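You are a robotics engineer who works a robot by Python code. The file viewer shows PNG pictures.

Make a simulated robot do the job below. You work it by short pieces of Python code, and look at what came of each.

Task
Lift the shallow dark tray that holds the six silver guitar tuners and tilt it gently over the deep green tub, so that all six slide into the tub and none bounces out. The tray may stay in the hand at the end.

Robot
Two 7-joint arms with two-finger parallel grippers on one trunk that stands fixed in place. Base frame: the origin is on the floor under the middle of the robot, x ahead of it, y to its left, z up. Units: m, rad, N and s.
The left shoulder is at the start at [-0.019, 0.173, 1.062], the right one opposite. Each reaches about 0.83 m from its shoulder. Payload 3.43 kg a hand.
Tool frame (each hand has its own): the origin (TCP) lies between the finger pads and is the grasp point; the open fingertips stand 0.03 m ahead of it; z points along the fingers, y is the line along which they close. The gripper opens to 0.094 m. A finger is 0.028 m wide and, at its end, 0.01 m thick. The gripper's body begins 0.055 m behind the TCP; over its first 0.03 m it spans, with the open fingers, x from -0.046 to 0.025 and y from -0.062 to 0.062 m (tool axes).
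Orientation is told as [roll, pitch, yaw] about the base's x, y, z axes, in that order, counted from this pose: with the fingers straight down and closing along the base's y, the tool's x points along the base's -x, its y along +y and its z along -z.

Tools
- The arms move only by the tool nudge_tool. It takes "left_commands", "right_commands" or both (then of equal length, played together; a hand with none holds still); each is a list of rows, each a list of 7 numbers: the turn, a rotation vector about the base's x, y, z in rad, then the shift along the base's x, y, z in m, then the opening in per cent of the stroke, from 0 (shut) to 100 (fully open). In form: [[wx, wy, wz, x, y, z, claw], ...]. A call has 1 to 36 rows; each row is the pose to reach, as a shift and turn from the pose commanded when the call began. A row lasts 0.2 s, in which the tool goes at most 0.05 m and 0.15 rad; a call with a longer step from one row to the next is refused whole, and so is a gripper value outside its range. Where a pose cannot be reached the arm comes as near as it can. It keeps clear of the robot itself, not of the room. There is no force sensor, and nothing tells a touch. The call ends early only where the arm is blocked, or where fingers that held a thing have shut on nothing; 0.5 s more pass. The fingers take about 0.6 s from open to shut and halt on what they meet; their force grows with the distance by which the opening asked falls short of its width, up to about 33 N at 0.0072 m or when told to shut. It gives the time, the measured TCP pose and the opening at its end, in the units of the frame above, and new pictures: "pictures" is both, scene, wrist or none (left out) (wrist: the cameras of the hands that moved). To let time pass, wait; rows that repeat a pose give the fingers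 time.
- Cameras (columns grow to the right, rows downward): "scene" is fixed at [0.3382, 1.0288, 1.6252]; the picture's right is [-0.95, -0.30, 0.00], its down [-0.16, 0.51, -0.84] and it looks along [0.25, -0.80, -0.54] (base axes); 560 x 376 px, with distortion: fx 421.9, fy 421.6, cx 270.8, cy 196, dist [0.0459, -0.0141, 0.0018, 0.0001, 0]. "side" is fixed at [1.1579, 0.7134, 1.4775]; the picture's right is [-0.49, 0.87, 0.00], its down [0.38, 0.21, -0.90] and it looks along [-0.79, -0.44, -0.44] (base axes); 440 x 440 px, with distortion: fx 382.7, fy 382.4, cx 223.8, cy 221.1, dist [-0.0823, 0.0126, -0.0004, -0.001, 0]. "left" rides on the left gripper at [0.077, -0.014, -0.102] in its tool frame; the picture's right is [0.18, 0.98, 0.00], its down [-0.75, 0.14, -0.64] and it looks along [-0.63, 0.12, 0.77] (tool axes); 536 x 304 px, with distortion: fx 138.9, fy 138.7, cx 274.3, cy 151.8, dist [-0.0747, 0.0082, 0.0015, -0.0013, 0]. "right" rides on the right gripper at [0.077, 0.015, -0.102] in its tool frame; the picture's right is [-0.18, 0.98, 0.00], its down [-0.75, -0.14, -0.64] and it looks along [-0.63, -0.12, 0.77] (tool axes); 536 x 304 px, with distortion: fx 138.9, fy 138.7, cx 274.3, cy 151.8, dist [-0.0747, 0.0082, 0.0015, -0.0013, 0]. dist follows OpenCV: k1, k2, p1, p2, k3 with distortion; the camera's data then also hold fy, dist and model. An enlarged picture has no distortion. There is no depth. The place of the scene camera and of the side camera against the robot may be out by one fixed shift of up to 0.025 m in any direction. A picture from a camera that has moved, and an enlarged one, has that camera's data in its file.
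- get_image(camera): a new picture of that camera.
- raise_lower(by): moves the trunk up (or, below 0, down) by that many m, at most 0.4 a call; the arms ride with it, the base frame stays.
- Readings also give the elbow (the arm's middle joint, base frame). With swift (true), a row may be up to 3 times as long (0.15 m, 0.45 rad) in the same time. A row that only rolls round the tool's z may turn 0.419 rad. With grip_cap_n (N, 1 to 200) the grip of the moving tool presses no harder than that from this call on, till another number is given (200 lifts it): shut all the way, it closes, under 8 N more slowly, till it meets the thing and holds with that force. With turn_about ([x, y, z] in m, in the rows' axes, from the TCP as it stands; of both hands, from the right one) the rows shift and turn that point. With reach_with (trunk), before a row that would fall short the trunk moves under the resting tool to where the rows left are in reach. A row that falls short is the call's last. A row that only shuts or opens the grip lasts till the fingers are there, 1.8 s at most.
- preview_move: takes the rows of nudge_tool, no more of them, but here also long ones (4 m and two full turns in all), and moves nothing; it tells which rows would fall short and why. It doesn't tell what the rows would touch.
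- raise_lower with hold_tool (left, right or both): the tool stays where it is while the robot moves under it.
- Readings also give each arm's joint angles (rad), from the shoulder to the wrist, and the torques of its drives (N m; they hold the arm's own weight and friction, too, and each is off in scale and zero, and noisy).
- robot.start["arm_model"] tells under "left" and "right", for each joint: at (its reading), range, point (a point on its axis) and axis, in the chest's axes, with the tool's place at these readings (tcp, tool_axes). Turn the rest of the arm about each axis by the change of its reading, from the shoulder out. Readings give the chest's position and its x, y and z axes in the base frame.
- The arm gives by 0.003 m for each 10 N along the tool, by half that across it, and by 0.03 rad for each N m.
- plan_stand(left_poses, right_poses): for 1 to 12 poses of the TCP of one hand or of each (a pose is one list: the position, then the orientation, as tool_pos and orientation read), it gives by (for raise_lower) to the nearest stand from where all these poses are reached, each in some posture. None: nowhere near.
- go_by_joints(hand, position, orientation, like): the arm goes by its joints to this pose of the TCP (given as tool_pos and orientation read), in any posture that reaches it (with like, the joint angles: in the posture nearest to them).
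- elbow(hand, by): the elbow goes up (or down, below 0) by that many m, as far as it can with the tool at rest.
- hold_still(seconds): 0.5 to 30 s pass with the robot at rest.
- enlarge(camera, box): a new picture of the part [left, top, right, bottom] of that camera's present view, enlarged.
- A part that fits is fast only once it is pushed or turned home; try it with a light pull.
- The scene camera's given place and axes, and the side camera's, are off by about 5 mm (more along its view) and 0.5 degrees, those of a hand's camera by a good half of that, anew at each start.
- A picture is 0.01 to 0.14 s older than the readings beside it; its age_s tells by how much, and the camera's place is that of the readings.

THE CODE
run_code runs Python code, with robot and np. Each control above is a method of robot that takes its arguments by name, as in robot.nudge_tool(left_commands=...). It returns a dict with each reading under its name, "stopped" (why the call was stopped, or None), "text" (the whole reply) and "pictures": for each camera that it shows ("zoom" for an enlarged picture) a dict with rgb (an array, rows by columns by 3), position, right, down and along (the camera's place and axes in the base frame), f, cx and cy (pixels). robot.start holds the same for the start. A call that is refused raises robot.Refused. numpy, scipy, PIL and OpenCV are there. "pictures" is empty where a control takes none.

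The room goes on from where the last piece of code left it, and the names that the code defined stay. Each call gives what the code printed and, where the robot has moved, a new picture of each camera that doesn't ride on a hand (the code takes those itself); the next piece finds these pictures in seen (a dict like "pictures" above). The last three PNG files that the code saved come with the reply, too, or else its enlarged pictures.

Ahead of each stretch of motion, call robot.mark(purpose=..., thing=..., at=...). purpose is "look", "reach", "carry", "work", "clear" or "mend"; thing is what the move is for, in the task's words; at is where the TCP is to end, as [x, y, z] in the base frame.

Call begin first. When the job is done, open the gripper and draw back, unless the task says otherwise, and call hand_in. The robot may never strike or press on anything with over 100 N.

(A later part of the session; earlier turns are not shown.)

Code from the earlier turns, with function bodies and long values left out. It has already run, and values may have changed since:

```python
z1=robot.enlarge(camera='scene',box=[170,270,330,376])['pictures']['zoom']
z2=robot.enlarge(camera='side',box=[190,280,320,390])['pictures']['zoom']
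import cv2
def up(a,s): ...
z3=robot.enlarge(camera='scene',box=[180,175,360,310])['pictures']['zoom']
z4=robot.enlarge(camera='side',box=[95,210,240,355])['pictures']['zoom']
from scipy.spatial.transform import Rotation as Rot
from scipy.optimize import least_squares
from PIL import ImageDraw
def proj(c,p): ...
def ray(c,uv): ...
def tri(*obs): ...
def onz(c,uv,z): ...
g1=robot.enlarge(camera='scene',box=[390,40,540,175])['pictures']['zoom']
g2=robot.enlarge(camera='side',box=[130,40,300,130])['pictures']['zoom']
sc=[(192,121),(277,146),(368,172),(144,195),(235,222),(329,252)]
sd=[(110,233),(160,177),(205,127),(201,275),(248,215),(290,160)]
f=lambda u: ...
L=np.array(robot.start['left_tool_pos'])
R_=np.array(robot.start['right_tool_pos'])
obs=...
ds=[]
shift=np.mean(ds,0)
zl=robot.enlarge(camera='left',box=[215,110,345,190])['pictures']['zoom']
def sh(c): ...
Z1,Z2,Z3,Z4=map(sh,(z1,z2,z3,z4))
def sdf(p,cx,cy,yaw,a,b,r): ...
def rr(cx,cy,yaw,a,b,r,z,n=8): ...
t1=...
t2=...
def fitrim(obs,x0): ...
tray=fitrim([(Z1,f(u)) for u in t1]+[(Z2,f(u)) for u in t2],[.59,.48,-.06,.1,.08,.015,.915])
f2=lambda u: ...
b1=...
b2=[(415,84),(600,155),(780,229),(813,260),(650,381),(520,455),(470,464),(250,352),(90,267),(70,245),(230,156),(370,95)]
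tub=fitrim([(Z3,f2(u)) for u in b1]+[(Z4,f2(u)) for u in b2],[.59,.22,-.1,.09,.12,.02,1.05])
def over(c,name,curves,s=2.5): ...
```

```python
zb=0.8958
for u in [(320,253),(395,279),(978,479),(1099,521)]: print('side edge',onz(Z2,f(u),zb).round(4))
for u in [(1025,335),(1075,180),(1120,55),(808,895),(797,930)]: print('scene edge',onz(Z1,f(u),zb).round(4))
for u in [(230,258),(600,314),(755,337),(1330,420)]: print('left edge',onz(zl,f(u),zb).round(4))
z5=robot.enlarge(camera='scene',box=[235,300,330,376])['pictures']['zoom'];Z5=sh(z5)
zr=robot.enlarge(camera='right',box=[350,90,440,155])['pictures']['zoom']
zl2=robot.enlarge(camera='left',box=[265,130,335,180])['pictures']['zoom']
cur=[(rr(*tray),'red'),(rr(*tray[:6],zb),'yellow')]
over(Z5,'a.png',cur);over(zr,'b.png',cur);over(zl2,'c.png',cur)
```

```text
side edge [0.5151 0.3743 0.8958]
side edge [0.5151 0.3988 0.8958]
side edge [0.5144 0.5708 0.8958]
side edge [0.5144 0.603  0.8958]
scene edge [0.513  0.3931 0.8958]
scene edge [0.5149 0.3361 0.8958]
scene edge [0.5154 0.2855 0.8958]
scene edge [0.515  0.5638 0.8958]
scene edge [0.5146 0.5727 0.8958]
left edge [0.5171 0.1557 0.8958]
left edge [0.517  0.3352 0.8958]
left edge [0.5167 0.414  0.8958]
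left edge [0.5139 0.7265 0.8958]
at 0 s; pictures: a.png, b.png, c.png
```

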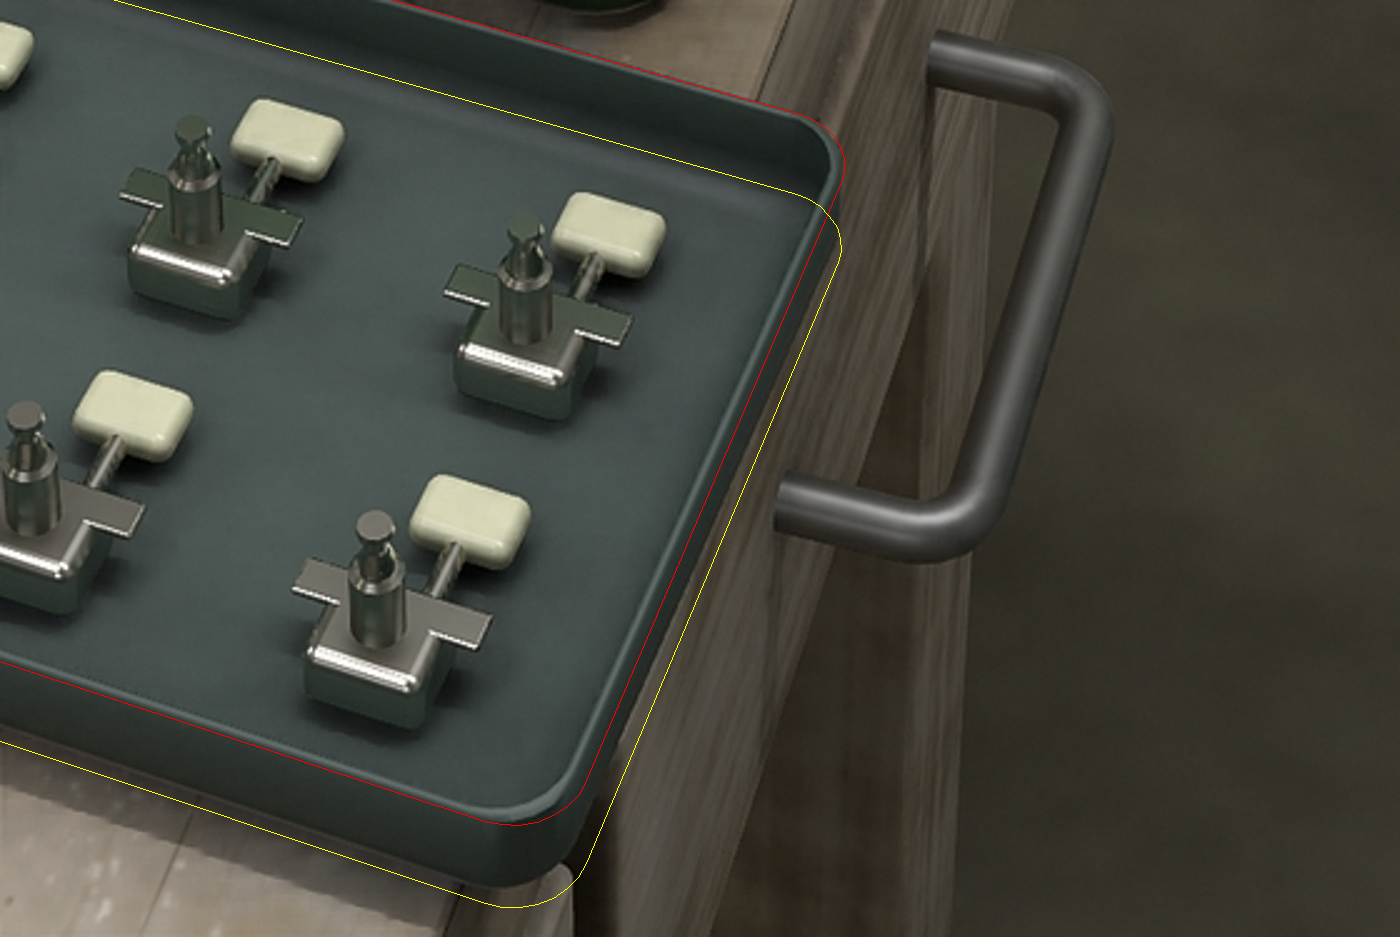

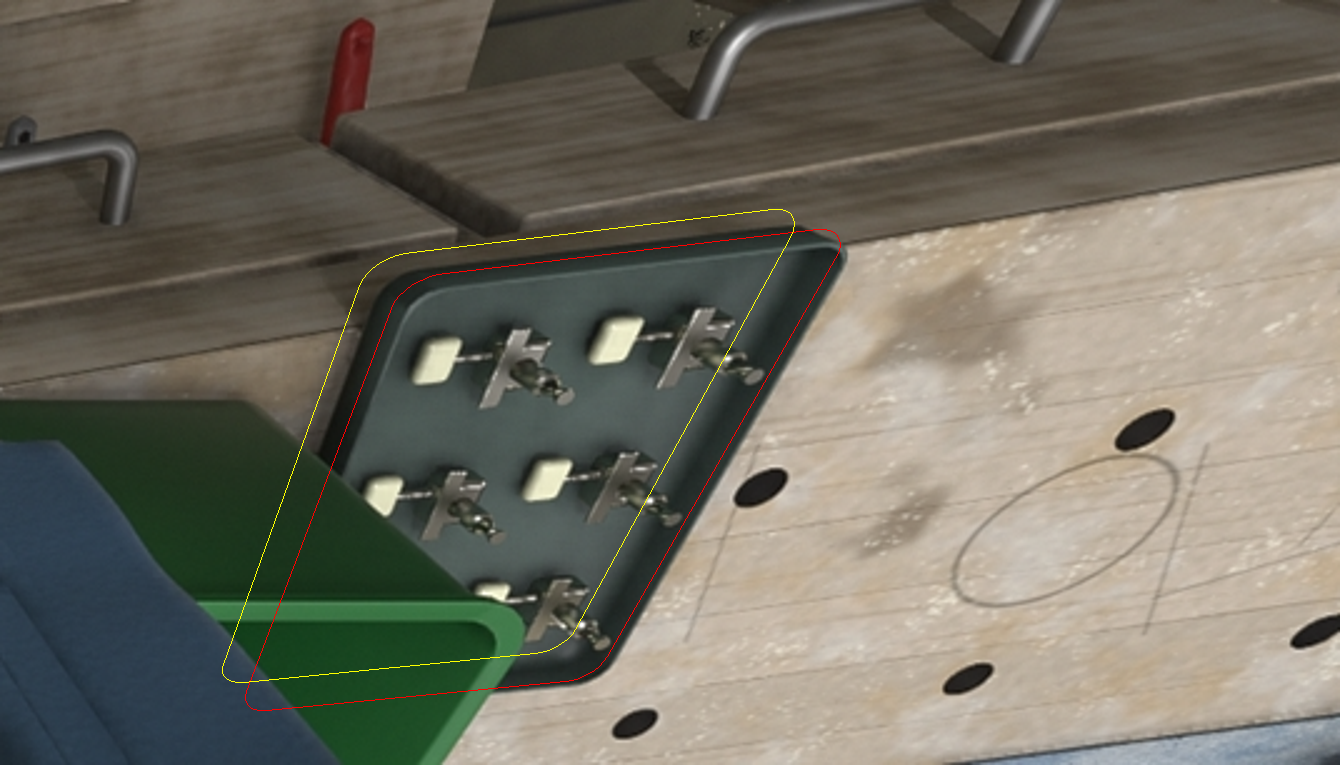

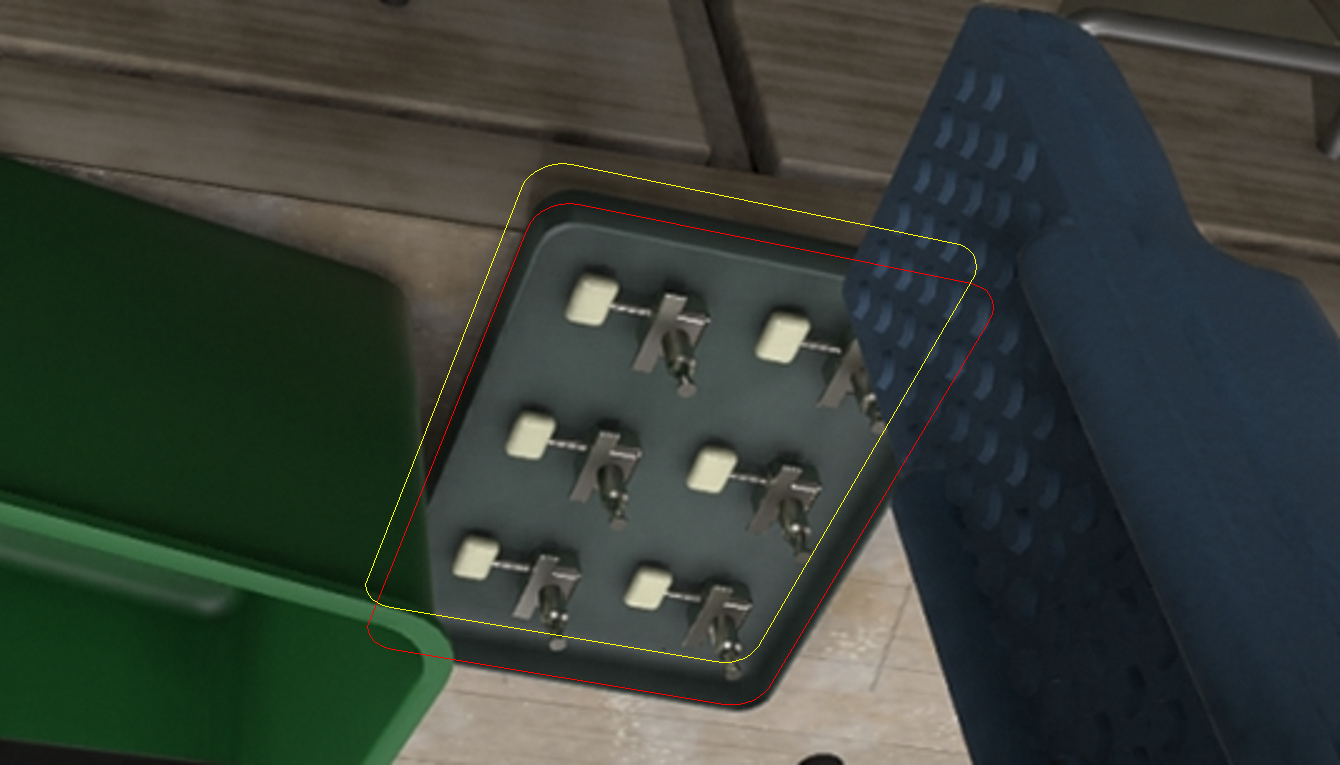

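```python
R0=np.array([[-1,0,0],[0,1,0],[0,0,-1.]])
def ori2R(o): return Rot.from_euler('xyz',o).as_matrix()@R0
def R2ori(R): return Rot.from_matrix(R@R0.T).as_euler('xyz')
Rz=lambda a:Rot.from_rotvec([0,0,a]).as_matrix()
Ry=lambda a:Rot.from_rotvec([0,a,0]).as_matrix()
Rx=lambda a:Rot.from_rotvec([a,0,0]).as_matrix()
# tool axes in tray frame (u,v,n): camera on the right (A) or left (B)
TA=np.array([[0,-1,0],[0,0,-1],[1,0,0.]]).T
TB=np.array([[0,1,0],[0,0,1],[1,0,0.]]).T
print(np.linalg.det(TA),np.linalg.det(TB))
AM=robot.start['arm_model']
def fk(q,st,h='left'):
    m=AM[h];R=np.eye(3);t=np.zeros(3);pts=[]
    for i in range(7):
        p=np.array(m['point'][i]);a=np.array(m['axis'][i]);a=a/np.linalg.norm(a)
        pts.append(R@p+t)
        Ri=Rot.from_rotvec(a*(q[i]-m['at'][i])).as_matrix()
        t=R@(p-Ri@p)+t;R=R@Ri
    C=np.array(st['chest axes']).T;c=np.array(st['chest position'])
    return C@(R@np.array(m['tcp'])+t)+c, C@R@np.array(m['tool_axes']).T,[C@p+c for p in pts]
st=robot.start
print(fk(st['left_joint angles'],st))
def ik(p,R,q0,st,h='left',w=0.003):
    rg=np.array(AM[h]['range'])
    def res(q):
        a,b,_=fk(q,st,h)
        return np.r_[a-p,0.3*Rot.from_matrix(b@R.T).as_rotvec(),w*(q-q0)]
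    r=least_squares(res,np.clip(q0,rg[:,0]+1e-3,rg[:,1]-1e-3),bounds=(rg[:,0],rg[:,1]))
    return r.x,np.linalg.norm(r.fun[:6])
def row(st,p,R,g,h='left'):
    return list(Rot.from_matrix(R@ori2R(st[h+'_orientation']).T).as_rotvec())+list(np.array(p)-st[h+'_tool_pos'])+[g]
yaw0=-0.06
pg=np.array([0.482,0.4915,0.906])
for T in (TA,TB):
    Rg=Rz(yaw0)@T
    print(ik(pg,Rg,np.array(st['left_joint angles']),st))
    print(robot.preview_move(left_commands=[row(st,pg-[.07,0,0],Rg,60),row(st,pg,Rg,60)])['text'])
    print(robot.plan_stand(left_poses=[list(pg)+list(R2ori(Rg))])['text'])
# pure pitch pour
Rp=Rz(-.18)@Ry(np.radians(120));pp=np.array([.6,.266,.98])-0.21*Rp[:,0]
print(robot.plan_stand(left_poses=[list(pp)+list(R2ori(Rp@TA))])['text'])
```

```text
1.0 1.0
(array([0.22316855, 0.28550563, 1.31153476]), array([[-1.00001370e+00, -1.23456678e-04, -1.04806217e-03],
       [-3.62263259e-05,  9.99999622e-01, -8.95773942e-04],
       [ 1.04809502e-03, -8.89423928e-04, -1.00001332e+00]]), [array([-0.02940065,  0.1185    ,  0.9141197 ]), array([-0.019466,  0.1727  ,  1.062293]), array([-0.03466244,  0.18336295,  1.15722741]), array([-0.03586788,  0.21559871,  1.38343055]), array([0.0384903 , 0.23953314, 1.448454  ]), array([0.22339841, 0.28563024, 1.51650796]), array([0.22330976, 0.28555357, 1.44654718])])
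(array([ 1.06671374,  0.83232991,  0.28957183,  1.65849234,  2.00751024,
        1.08769007, -1.44344744]), np.float64(0.00016984893316164304))
every row is in reach
by: 0.0
(array([ 1.37253029,  0.97213969,  0.7575998 ,  1.65875656, -1.31437453,
       -0.80680593, -1.56831113]), np.float64(0.00015023168395487057))
every row is in reach
by: 0.0
by: None
at 0 s; pictures: scene, side
```

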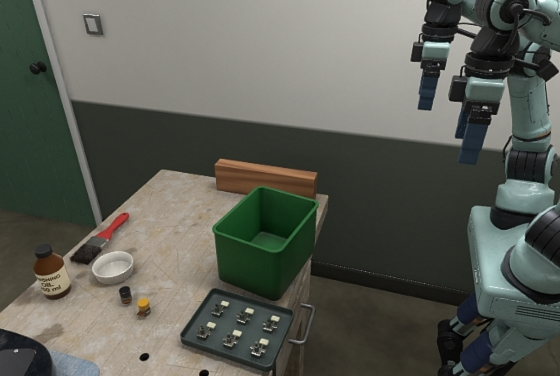

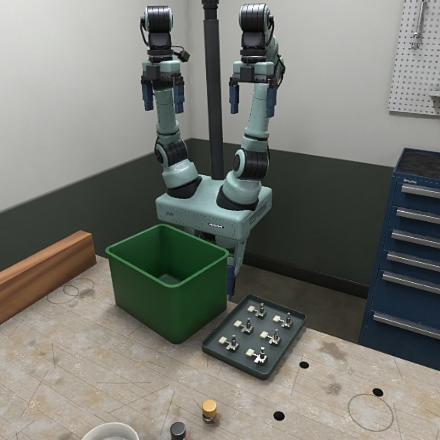

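```python
from scipy.optimize import minimize
from scipy.interpolate import PchipInterpolator, CubicSpline
# tray in "tray frame" with origin at TCP: u from .013 to .213, v +-.075, n +-.0105
def tray_pts(u0=.013):
    pts=[]
    for z in (-.0105,.0105):
        c=rr(u0+.1,0,0,.1,.075,.012,z,4)
        for a,b in zip(c[:-1],c[1:]):
            n=max(1,int(np.linalg.norm(b-a)/.006))
            pts+= [a+(b-a)*k/n for k in range(n)]
    for u in np.linspace(u0+.01,u0+.19,19):
        for v in np.linspace(-.065,.065,14): pts.append([u,v,-.0105])
    return np.array(pts)
TP=tray_pts()
HP=np.array([[x,y,z] for x in (-.05,0,.03) for y in (-.062,0,.062) for z in (-.055,-.09,-.13)]+[[x,y,z] for x in (.06,.1) for y in (-.04,.01) for z in (-.09,-.13)]+[[x,y,z] for x in (-.014,.014) for y in (-.028,.028) for z in (-.03,0,.03)])@TA.T
def tubsdf2(P,a,b,r):
    c,s=np.cos(tub[2]),np.sin(tub[2]);d=P[:,:2]-tub[:2]
    q=np.abs(np.c_[c*d[:,0]+s*d[:,1],-s*d[:,0]+c*d[:,1]])-[a-r,b-r]
    return np.linalg.norm(np.maximum(q,0),axis=1)+np.minimum(q.max(1),0)-r
def clear(P):
    o=tubsdf2(P,*tub[3:6]);dh=np.maximum(o,-(o+.008));dz=P[:,2]-tub[6]
    return (np.hypot(np.maximum(dh,0),np.maximum(dz,0))+np.minimum(np.maximum(dh,dz),0)).min()
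def margin(P): return -(tubsdf2(P,*tub[3:6])+.008)
def RT(h,p,r): return Rz(np.radians(h))@Ry(np.radians(p))@Rx(np.radians(r))
corner=np.array([.209,-.071,.0105])
key=np.array([[.213,.06,.0105],[.213,0,.0105],corner,[.16,-.075,.0105],[.11,-.075,.0105]])
q=np.array([ 1.06671374,  0.83232991,  0.28957183,  1.65849234,  2.00751024,1.08769007, -1.44344744])
for h in (-45,):
  for p_,r_ in [(0,0),(12,2),(24,5),(35,10),(42,25),(45,45),(45,70),(44,90),(42,115),(38,140)]:
    R=RT(h,p_,r_);n=R[:,2].copy();n[2]=0
    K=key@R.T;K=np.r_[K,K+n*.025]
    r=minimize(lambda xy:np.log(np.exp(-margin(K+[*xy,0])*200).sum()),tub[:2]-K.mean(0)[:2],method='Nelder-Mead')
    t=np.array([*r.x,1.35]);A=np.r_[TP,HP]@R.T
    while clear(A+t-[0,0,.002])>.02:t[2]-=.002
    for _ in range(2): q,e=ik(t,R@TA,q,st)
    print(h,p_,r_,'th',round(np.degrees(np.arccos(R[2,2]))),'tcp',t.round(3),'corner',(t+R@corner).round(3),'m',margin(K+t).round(3)[:5],'q',q.round(2),round(e,4))
```

```text
-45 0 0 th 0 tcp [0.499 0.441 1.076] corner [0.597 0.243 1.086] m [0.001 0.035 0.078 0.042 0.001] q [ 0.84  0.69  0.1   1.16  1.33  1.47 -0.56] 0.0
-45 12 2 th 12 tcp [0.498 0.437 1.118] corner [0.593 0.241 1.082] m [ 0.003  0.038  0.081  0.04  -0.001] q [ 0.76  0.56  0.03  1.13  1.17  1.4  -0.41] 0.0
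-45 24 5 th 24 tcp [0.504 0.437 1.156] corner [0.589 0.25  1.075] m [ 0.006  0.042  0.076  0.037 -0.001] q [ 0.65  0.52 -0.06  0.94  0.97  1.42 -0.21] 0.0
-45 35 10 th 36 tcp [0.512 0.423 1.184] corner [0.582 0.252 1.062] m [ 0.008  0.047  0.068  0.033 -0.001] q [ 0.51  0.54 -0.13  0.75  0.78  1.48 -0.08] 0.0
-45 42 25 th 48 tcp [0.524 0.411 1.196] corner [0.575 0.262 1.041] m [ 0.003  0.048  0.06   0.027 -0.004] q [ 0.44  0.63 -0.16  0.49  0.66  1.59 -0.18] 0.0
-45 45 45 th 60 tcp [0.531 0.391 1.202] corner [0.574 0.267 1.024] m [-0.003  0.046  0.057  0.026 -0.003] q [ 0.38  0.64 -0.16  0.45  0.58  1.6  -0.46] 0.0
-45 45 70 th 76 tcp [0.538 0.385 1.196] corner [0.586 0.288 1.004] m [-0.003  0.042  0.066  0.035  0.006] q [ 0.38  0.64 -0.12  0.48  0.54  1.56 -0.9 ] 0.0
-45 44 90 th 90 tcp [0.537 0.37  1.192] corner [0.601 0.291 0.996] m [0.005 0.04  0.08  0.049 0.019] q [ 0.36  0.55 -0.07  0.68  0.51  1.45 -1.28] 0.0
-45 42 115 th 108 tcp [0.533 0.356 1.18 ] corner [0.625 0.293 0.989] m [0.023 0.039 0.06  0.053 0.032] q [ 0.39  0.47  0.01  0.9   0.51  1.31 -1.76] 0.0
-45 38 140 th 127 tcp [0.509 0.356 1.16 ] corner [0.635 0.296 0.989] m [0.03  0.055 0.05  0.046 0.024] q [ 0.51  0.36  0.09  1.17  0.6   1.19 -2.35] 0.0
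at 0 s; pictures: none, as the robot has not moved
```

```python
from scipy.spatial.transform import Slerp
mj=lambda s:(lambda s:10*s**3-15*s**4+6*s**5)(np.clip(s,0,1))
ss=lambda s:(lambda s:3*s**2-2*s**3)(np.clip(s,0,1))
Rg=Rz(yaw0)@TA;ug=Rz(yaw0)[:,0]
pg=np.array([0.482,0.4915,0.908]);pre=pg-0.05*ug
p0=np.array(st['left_tool_pos']);Rs=ori2R(st['left_orientation'])
sl=Slerp([0,1],Rot.from_matrix([Rs,Rg]))
B=[p0,p0+[.09,.10,-.10],pre+[-.08,0,.03],pre]
N=22;rowsA=[];q=np.array(st['left_joint angles'])
for k in range(1,N+1):
    s=ss(k/N);p=(1-s)**3*B[0]+3*s*(1-s)**2*B[1]+3*s*s*(1-s)*B[2]+s**3*B[3]
    R=sl(ss(k/N)).as_matrix();rowsA.append(row(st,p,R,100-45*s))
    q,e=ik(p,R,q,st);print(k,p.round(3),q.round(2),round(e,4),fk(q,st)[2][3].round(2))
print(robot.preview_move(left_commands=rowsA)['text'])
later=[row(st,pg,Rg,55),row(st,pg+[-.005,.015,.18],Rg,0)]+[row(st,t,RT(*a)@TA,0) for t,a in [([.45,.42,1.085],(-45,0,0)),([.47,.41,1.19],(-45,35,15)),([.52,.39,1.2],(-45,42,45)),([.537,.37,1.192],(-45,44,90)),([.509,.356,1.16],(-45,38,140))]]
print(robot.preview_move(left_commands=rowsA+later)['text'])
```

```text
1 [0.226 0.288 1.309] [ 0.8  -0.32  0.63  1.36 -0.14  1.9  -0.25] 0.0 [-0.04  0.22  1.38]
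2 [0.231 0.293 1.303] [ 0.8  -0.32  0.6   1.38 -0.12  1.87 -0.25] 0.0 [-0.03  0.22  1.38]
3 [0.238 0.301 1.294] [ 0.81 -0.32  0.56  1.4  -0.08  1.81 -0.25] 0.0 [-0.03  0.22  1.38]
4 [0.247 0.312 1.281] [ 0.82 -0.32  0.5   1.44 -0.02  1.74 -0.26] 0.0 [-0.03  0.22  1.38]
5 [0.258 0.326 1.263] [ 0.83 -0.31  0.43  1.49  0.04  1.64 -0.28] 0.0 [-0.03  0.23  1.38]
6 [0.269 0.341 1.241] [ 0.84 -0.3   0.36  1.56  0.12  1.53 -0.3 ] 0.0 [-0.03  0.23  1.38]
7 [0.281 0.358 1.215] [ 0.86 -0.27  0.29  1.63  0.21  1.42 -0.35] 0.0 [-0.03  0.24  1.38]
8 [0.294 0.375 1.185] [ 0.87 -0.24  0.22  1.7   0.32  1.29 -0.41] 0.0 [-0.02  0.25  1.38]
9 [0.307 0.393 1.152] [ 0.89 -0.18  0.16  1.77  0.46  1.18 -0.5 ] 0.0 [-0.01  0.26  1.37]
10 [0.32  0.411 1.118] [ 0.91 -0.11  0.1   1.83  0.62  1.08 -0.62] 0.0 [0.   0.28 1.37]
11 [0.332 0.428 1.083] [ 0.94 -0.02  0.06  1.87  0.81  1.01 -0.77] 0.0 [0.02 0.3  1.36]
12 [0.345 0.443 1.049] [ 0.98  0.09  0.05  1.9   1.01  0.98 -0.92] 0.0 [0.04 0.33 1.34]
13 [0.357 0.457 1.018] [ 1.02  0.2   0.06  1.91  1.2   0.98 -1.07] 0.0 [0.05 0.36 1.32]
14 [0.369 0.468 0.99 ] [ 1.06  0.31  0.07  1.9   1.37  1.   -1.18] 0.0 [0.06 0.38 1.3 ]
15 [0.381 0.477 0.966] [ 1.09  0.42  0.1   1.88  1.52  1.04 -1.27] 0.0 [0.07 0.4  1.27]
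16 [0.392 0.484 0.946] [ 1.11  0.51  0.12  1.86  1.64  1.07 -1.34] 0.0 [0.08 0.42 1.25]
17 [0.403 0.489 0.931] [ 1.12  0.59  0.15  1.84  1.74  1.11 -1.38] 0.0 [0.09 0.43 1.22]
18 [0.412 0.492 0.921] [ 1.13  0.66  0.17  1.82  1.82  1.14 -1.41] 0.0 [0.09 0.44 1.21]
19 [0.42  0.494 0.914] [ 1.13  0.7   0.2   1.81  1.89  1.16 -1.43] 0.0 [0.1  0.45 1.19]
20 [0.427 0.494 0.91 ] [ 1.13  0.74  0.21  1.8   1.93  1.18 -1.45] 0.0 [0.1  0.45 1.18]
21 [0.431 0.494 0.909] [ 1.13  0.76  0.23  1.79  1.96  1.19 -1.46] 0.0 [0.1  0.45 1.18]
22 [0.432 0.494 0.908] [ 1.13  0.77  0.23  1.79  1.98  1.2  -1.46] 0.0 [0.1  0.45 1.17]
every row is in reach
every row is in reach
at 0 s; pictures: scene, side
```

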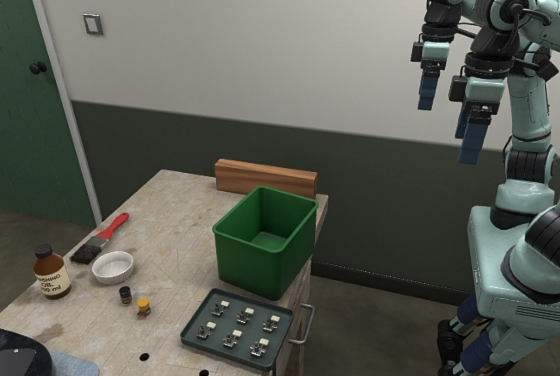

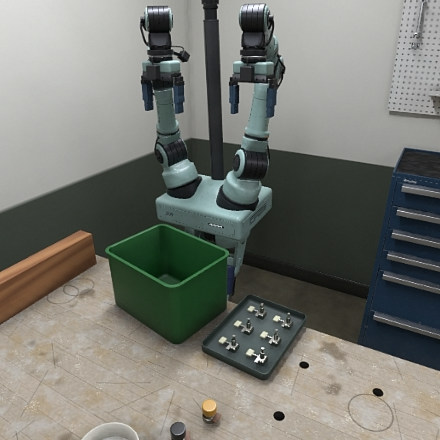

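```python
def show(s): print({k:v for k,v in s.items() if k not in('pictures','text') and not k.startswith('right')})
robot.mark(purpose='reach',thing='shallow dark tray',at=[float(x) for x in pg])
s1=robot.nudge_tool(left_commands=[[float(x) for x in r] for r in rowsA],pictures='wrist');show(s1)
w1=s1['pictures']['left']
over(w1,'a.png',cur+[(np.array([[.515,y,zb] for y in np.linspace(.3,.7,20)]),'cyan')])
```

```text
{'stopped': None, 'time': 5.0, 'left_tool_pos': [0.4302, 0.4945, 0.9084], 'left_orientation': [-1.57, -0.002, 1.508], 'left_gripper_width': 0.0527, 'left_joint angles': [1.077, 0.752, 0.161, 1.798, 1.993, 1.236, -1.44], 'left_joint torques': [-2.63, -15.73, 3.49, -3.33, 0.18, 1.03, 0.08], 'left_elbow': [0.1123, 0.4476, 1.1796], "left joints allow a turn about the tool's z of": [1.571, -4.538], 'trunk travel left (down, up)': [-0.335, 0.0], 'chest position': [-0.0497, -0.0007, 1.0641], 'chest axes': [[0.9977, 0.0, -0.0674], [0.0, 1.0, 0.0], [0.0674, 0.0, 0.9977]]}
at 5 s; pictures: scene, side, a.png
```

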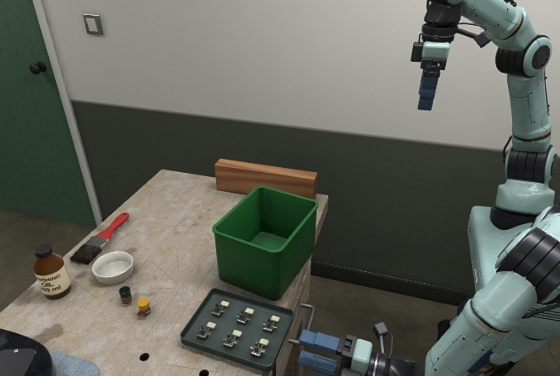

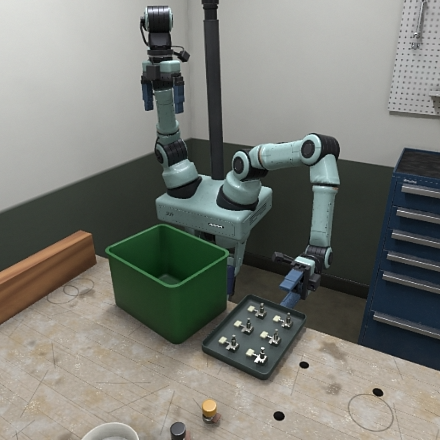

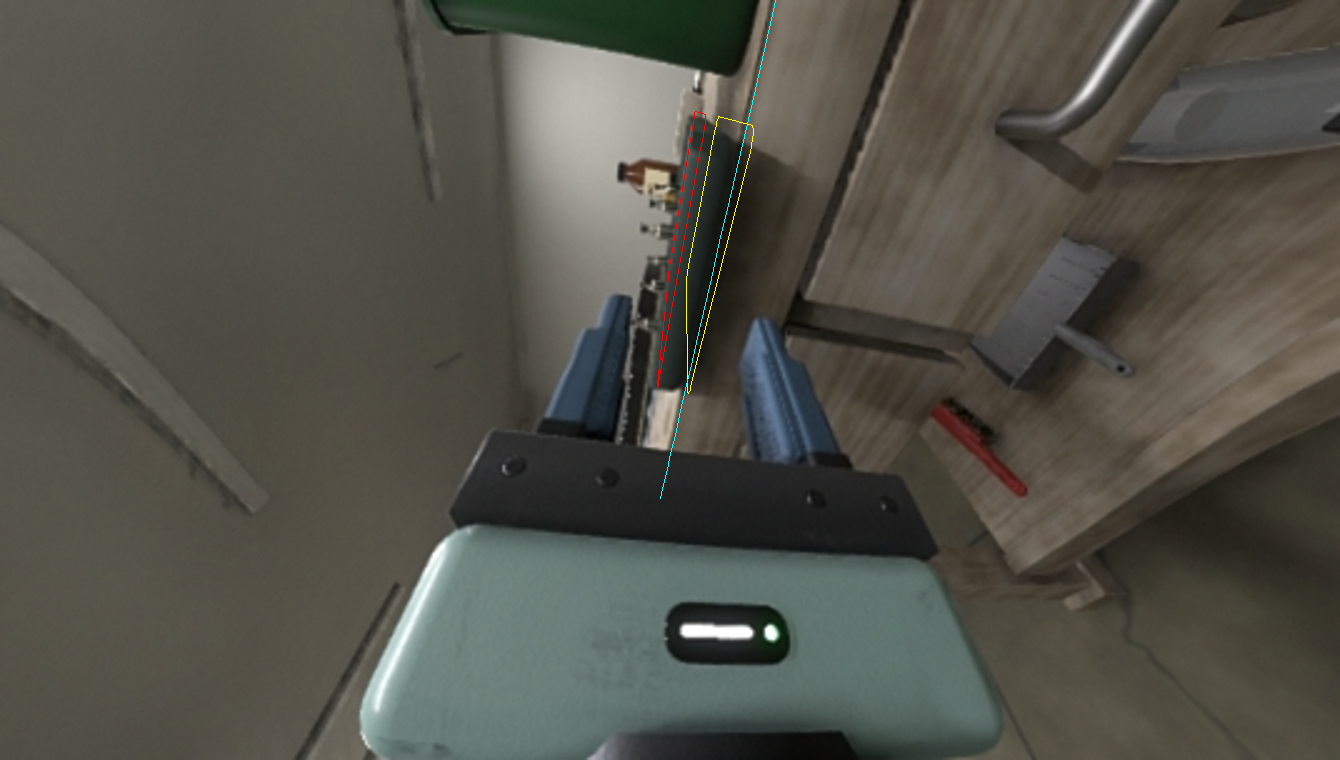

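```python
def fingers(s):
    R=ori2R(s['left_orientation']);t=np.array(s['left_tool_pos']);w=s['left_gripper_width']/2;out=[]
    for sg in (-1,1):
        out.append((np.array([[-.014,sg*w,.03],[.014,sg*w,.03],[.014,sg*(w+.01),.03],[-.014,sg*(w+.01),.03],[-.014,sg*w,.03]])@R.T+t,'magenta'))
    return out
edge=[(np.array([[.515,y,zb] for y in np.linspace(.3,.7,20)]),'cyan')]
a1=robot.enlarge(camera='left',box=[200,25,350,175])['pictures']['zoom']
a2=sh(robot.enlarge(camera='scene',box=[250,295,360,376])['pictures']['zoom'])
a3=sh(robot.enlarge(camera='side',box=[235,260,325,350])['pictures']['zoom'])
over(a1,'a.png',cur[:1]+edge+fingers(s1),3);over(a2,'b.png',cur[:1]+edge+fingers(s1));over(a3,'c.png',cur[:1]+edge+fingers(s1))
```

```text
at 5 s; pictures: a.png, b.png, c.png
```

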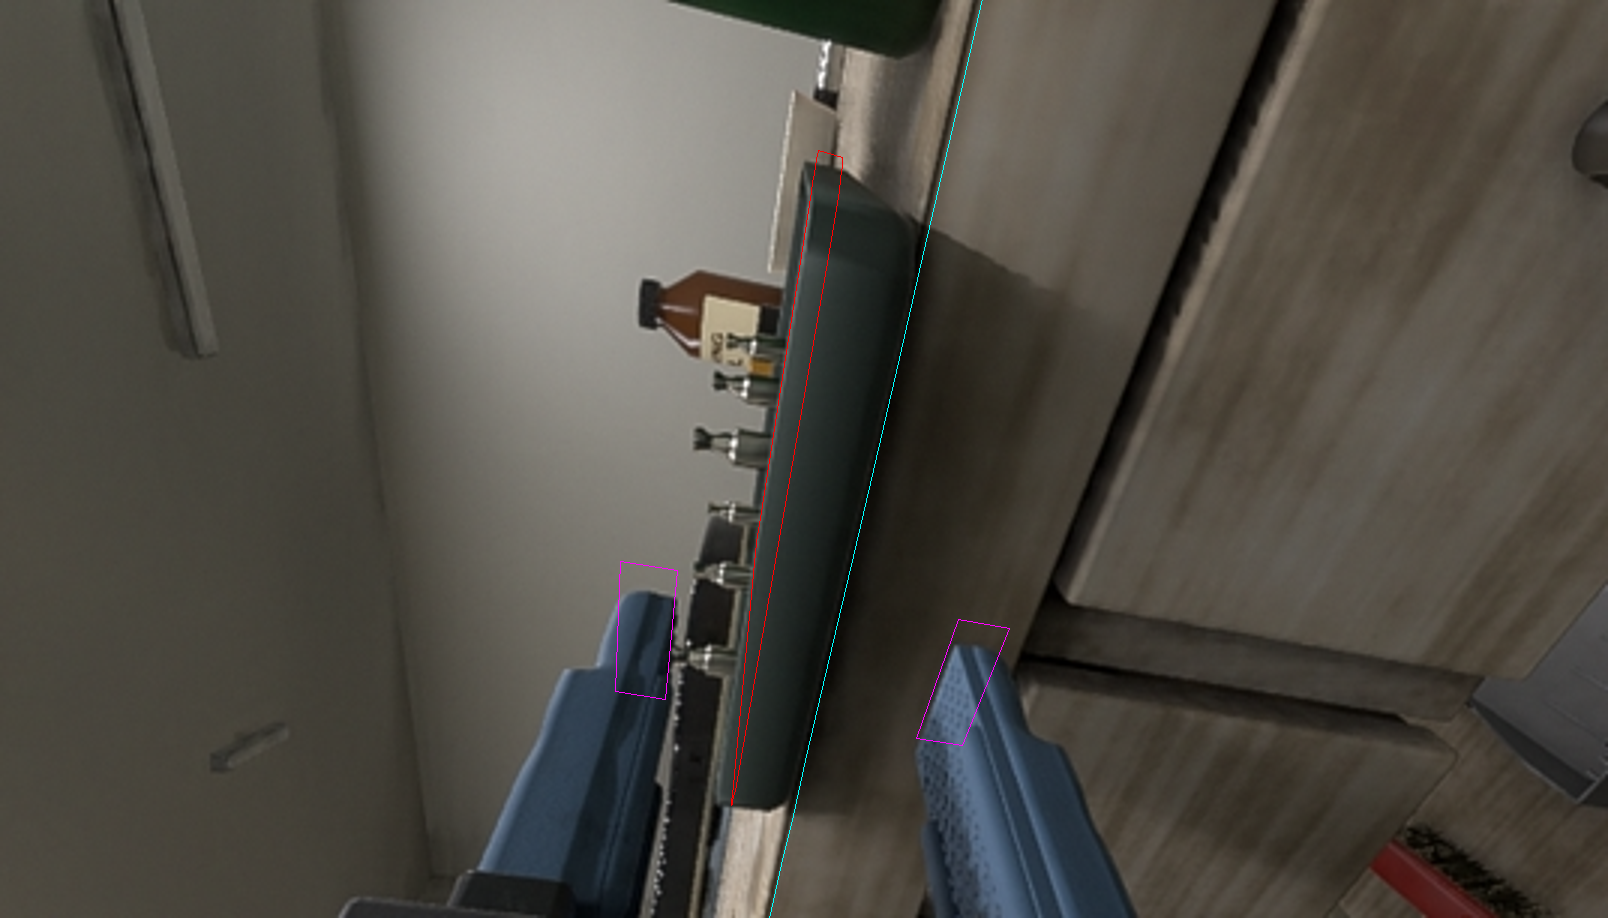

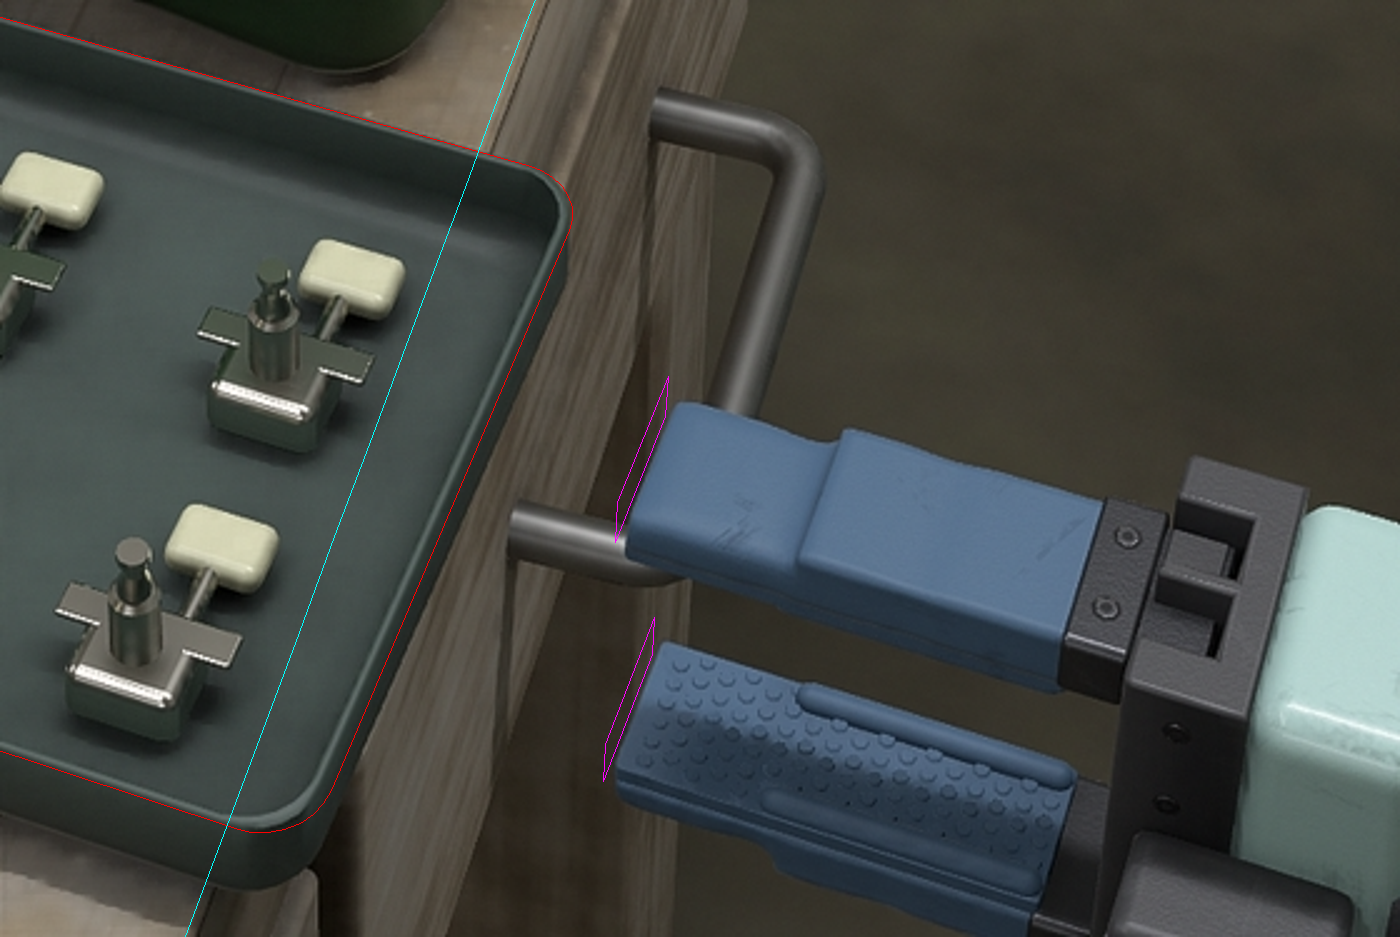

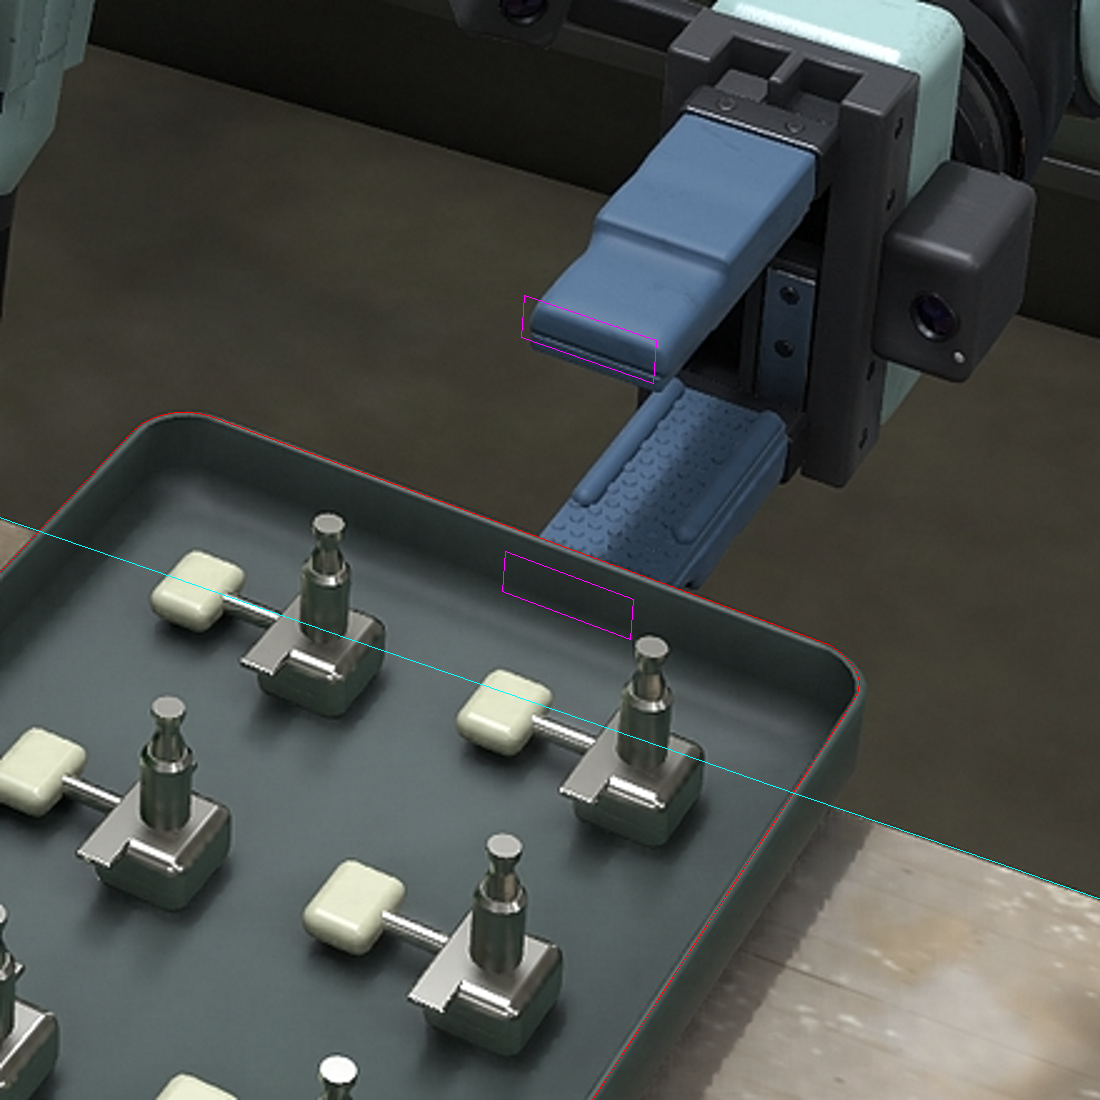

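```python
f3=lambda u:(np.array(u)/3-.5)
def onx(c,uv,x):
    o,v=ray(c,uv);return o+v*(x-o[0])/v[0]
print(a1['position'])
for u in [(802,260),(770,470),(740,660)]: print('rim',onx(a1,f3(u),.496).round(4))
for u in [(908,275),(865,470),(820,660)]: print('bottom',onx(a1,f3(u),.501).round(4))
for u in [(975,10),(935,180),(783,830),(765,910)]: print('bench',onx(a1,f3(u),.517).round(4))
R=ori2R(s1['left_orientation']);t=np.array(s1['left_tool_pos']);w=s1['left_gripper_width']/2
print(tri((a2,f((626,556))),(a3,f((657,391)))), t+R@[-.014,-w,.03])
print(tri((a2,f((1127,537))),(a3,f((727,104)))),tri((a2,f((1106,608))),(a3,f((795,127)))))
print(onz(a2,f((663,642)),t[2]-w),onz(a2,f((614,768)),t[2]-w),t+R@[.014,w,.03],t+R@[-.014,w,.03])
```

```text
[0.3237 0.424  0.9246]
rim [0.496  0.4305 0.9203]
rim [0.496  0.4679 0.9201]
rim [0.496  0.5132 0.9202]
bottom [0.501  0.4293 0.8999]
bottom [0.501  0.4654 0.8997]
bottom [0.501  0.5122 0.9002]
bench [0.517  0.3894 0.8963]
bench [0.517  0.4137 0.8965]
bench [0.517  0.5818 0.8976]
bench [0.517  0.6186 0.8976]
(array([0.45915729, 0.50671323, 0.93199967]), [np.float64(0.0002), np.float64(0.0002)]) [0.46103707 0.50653586 0.93475405]
(array([0.37935511, 0.49119463, 0.94795987]), [np.float64(0.0003), np.float64(0.0003)]) (array([0.38033546, 0.50612656, 0.94780047]), [np.float64(0.0005), np.float64(0.0005)])
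[0.45652384 0.48326597 0.88205   ] [0.45838226 0.51069046 0.88205   ] [0.45924466 0.47869893 0.88199817] [0.4610018  0.50664369 0.88205417]
at 5 s; pictures: none, as the robot has not moved
```

```python
cmd={'p':pre.copy(),'R':Rg.copy()}
def mkrows(path):
    return [[float(x) for x in list(Rot.from_matrix(R@cmd['R'].T).as_rotvec())+list(np.array(p)-cmd['p'])+[g]] for p,R,g in path]
def go(path,**kw):
    s=robot.nudge_tool(left_commands=mkrows(path),**kw)
    cmd['p']=np.array(path[-1][0],float);cmd['R']=path[-1][1].copy();show(s)
    print('err',(np.array(s['left_tool_pos'])-cmd['p']).round(4),Rot.from_matrix(ori2R(s['left_orientation'])@cmd['R'].T).as_rotvec().round(3))
    return s
pg=pre+0.052*ug+[0,-.001,.0025]
path=[(pre+(pg-pre)*ss(k/5),Rg,55-12*k/5) for k in range(1,6)]+[(pg,Rg,g) for g in (33,24,16,0)]
s2=go(path,pictures='wrist')
a1=robot.enlarge(camera='left',box=[200,25,350,175])['pictures']['zoom']
a2=sh(robot.enlarge(camera='scene',box=[170,270,330,376])['pictures']['zoom'])
a3=sh(robot.enlarge(camera='side',box=[195,265,320,390])['pictures']['zoom'])
over(a1,'a.png',[],2.5);over(a2,'b.png',cur[:1]);over(a3,'c.png',cur[:1])
```

```text
{'stopped': None, 'time': 7.4, 'left_tool_pos': [0.4833, 0.4909, 0.9118], 'left_orientation': [-1.574, -0.003, 1.515], 'left_gripper_width': 0.0212, 'left_joint angles': [0.99, 0.805, 0.19, 1.672, 2.058, 1.136, -1.422], 'left_joint torques': [-2.54, -15.67, 3.09, -2.81, 0.11, 0.61, 0.01], 'left_elbow': [0.1357, 0.4386, 1.1659], "left joints allow a turn about the tool's z of": [1.745, -4.538], 'trunk travel left (down, up)': [-0.335, 0.0], 'chest position': [-0.0498, -0.0008, 1.0641], 'chest axes': [[0.9977, 0.0, -0.0672], [0.0, 1.0, 0.0001], [0.0672, -0.0001, 0.9977]]}
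err [-0.0007  0.0005  0.0013] [ 0.003 -0.003  0.004]
at 7 s; pictures: scene, side, a.png, b.png, c.png
```

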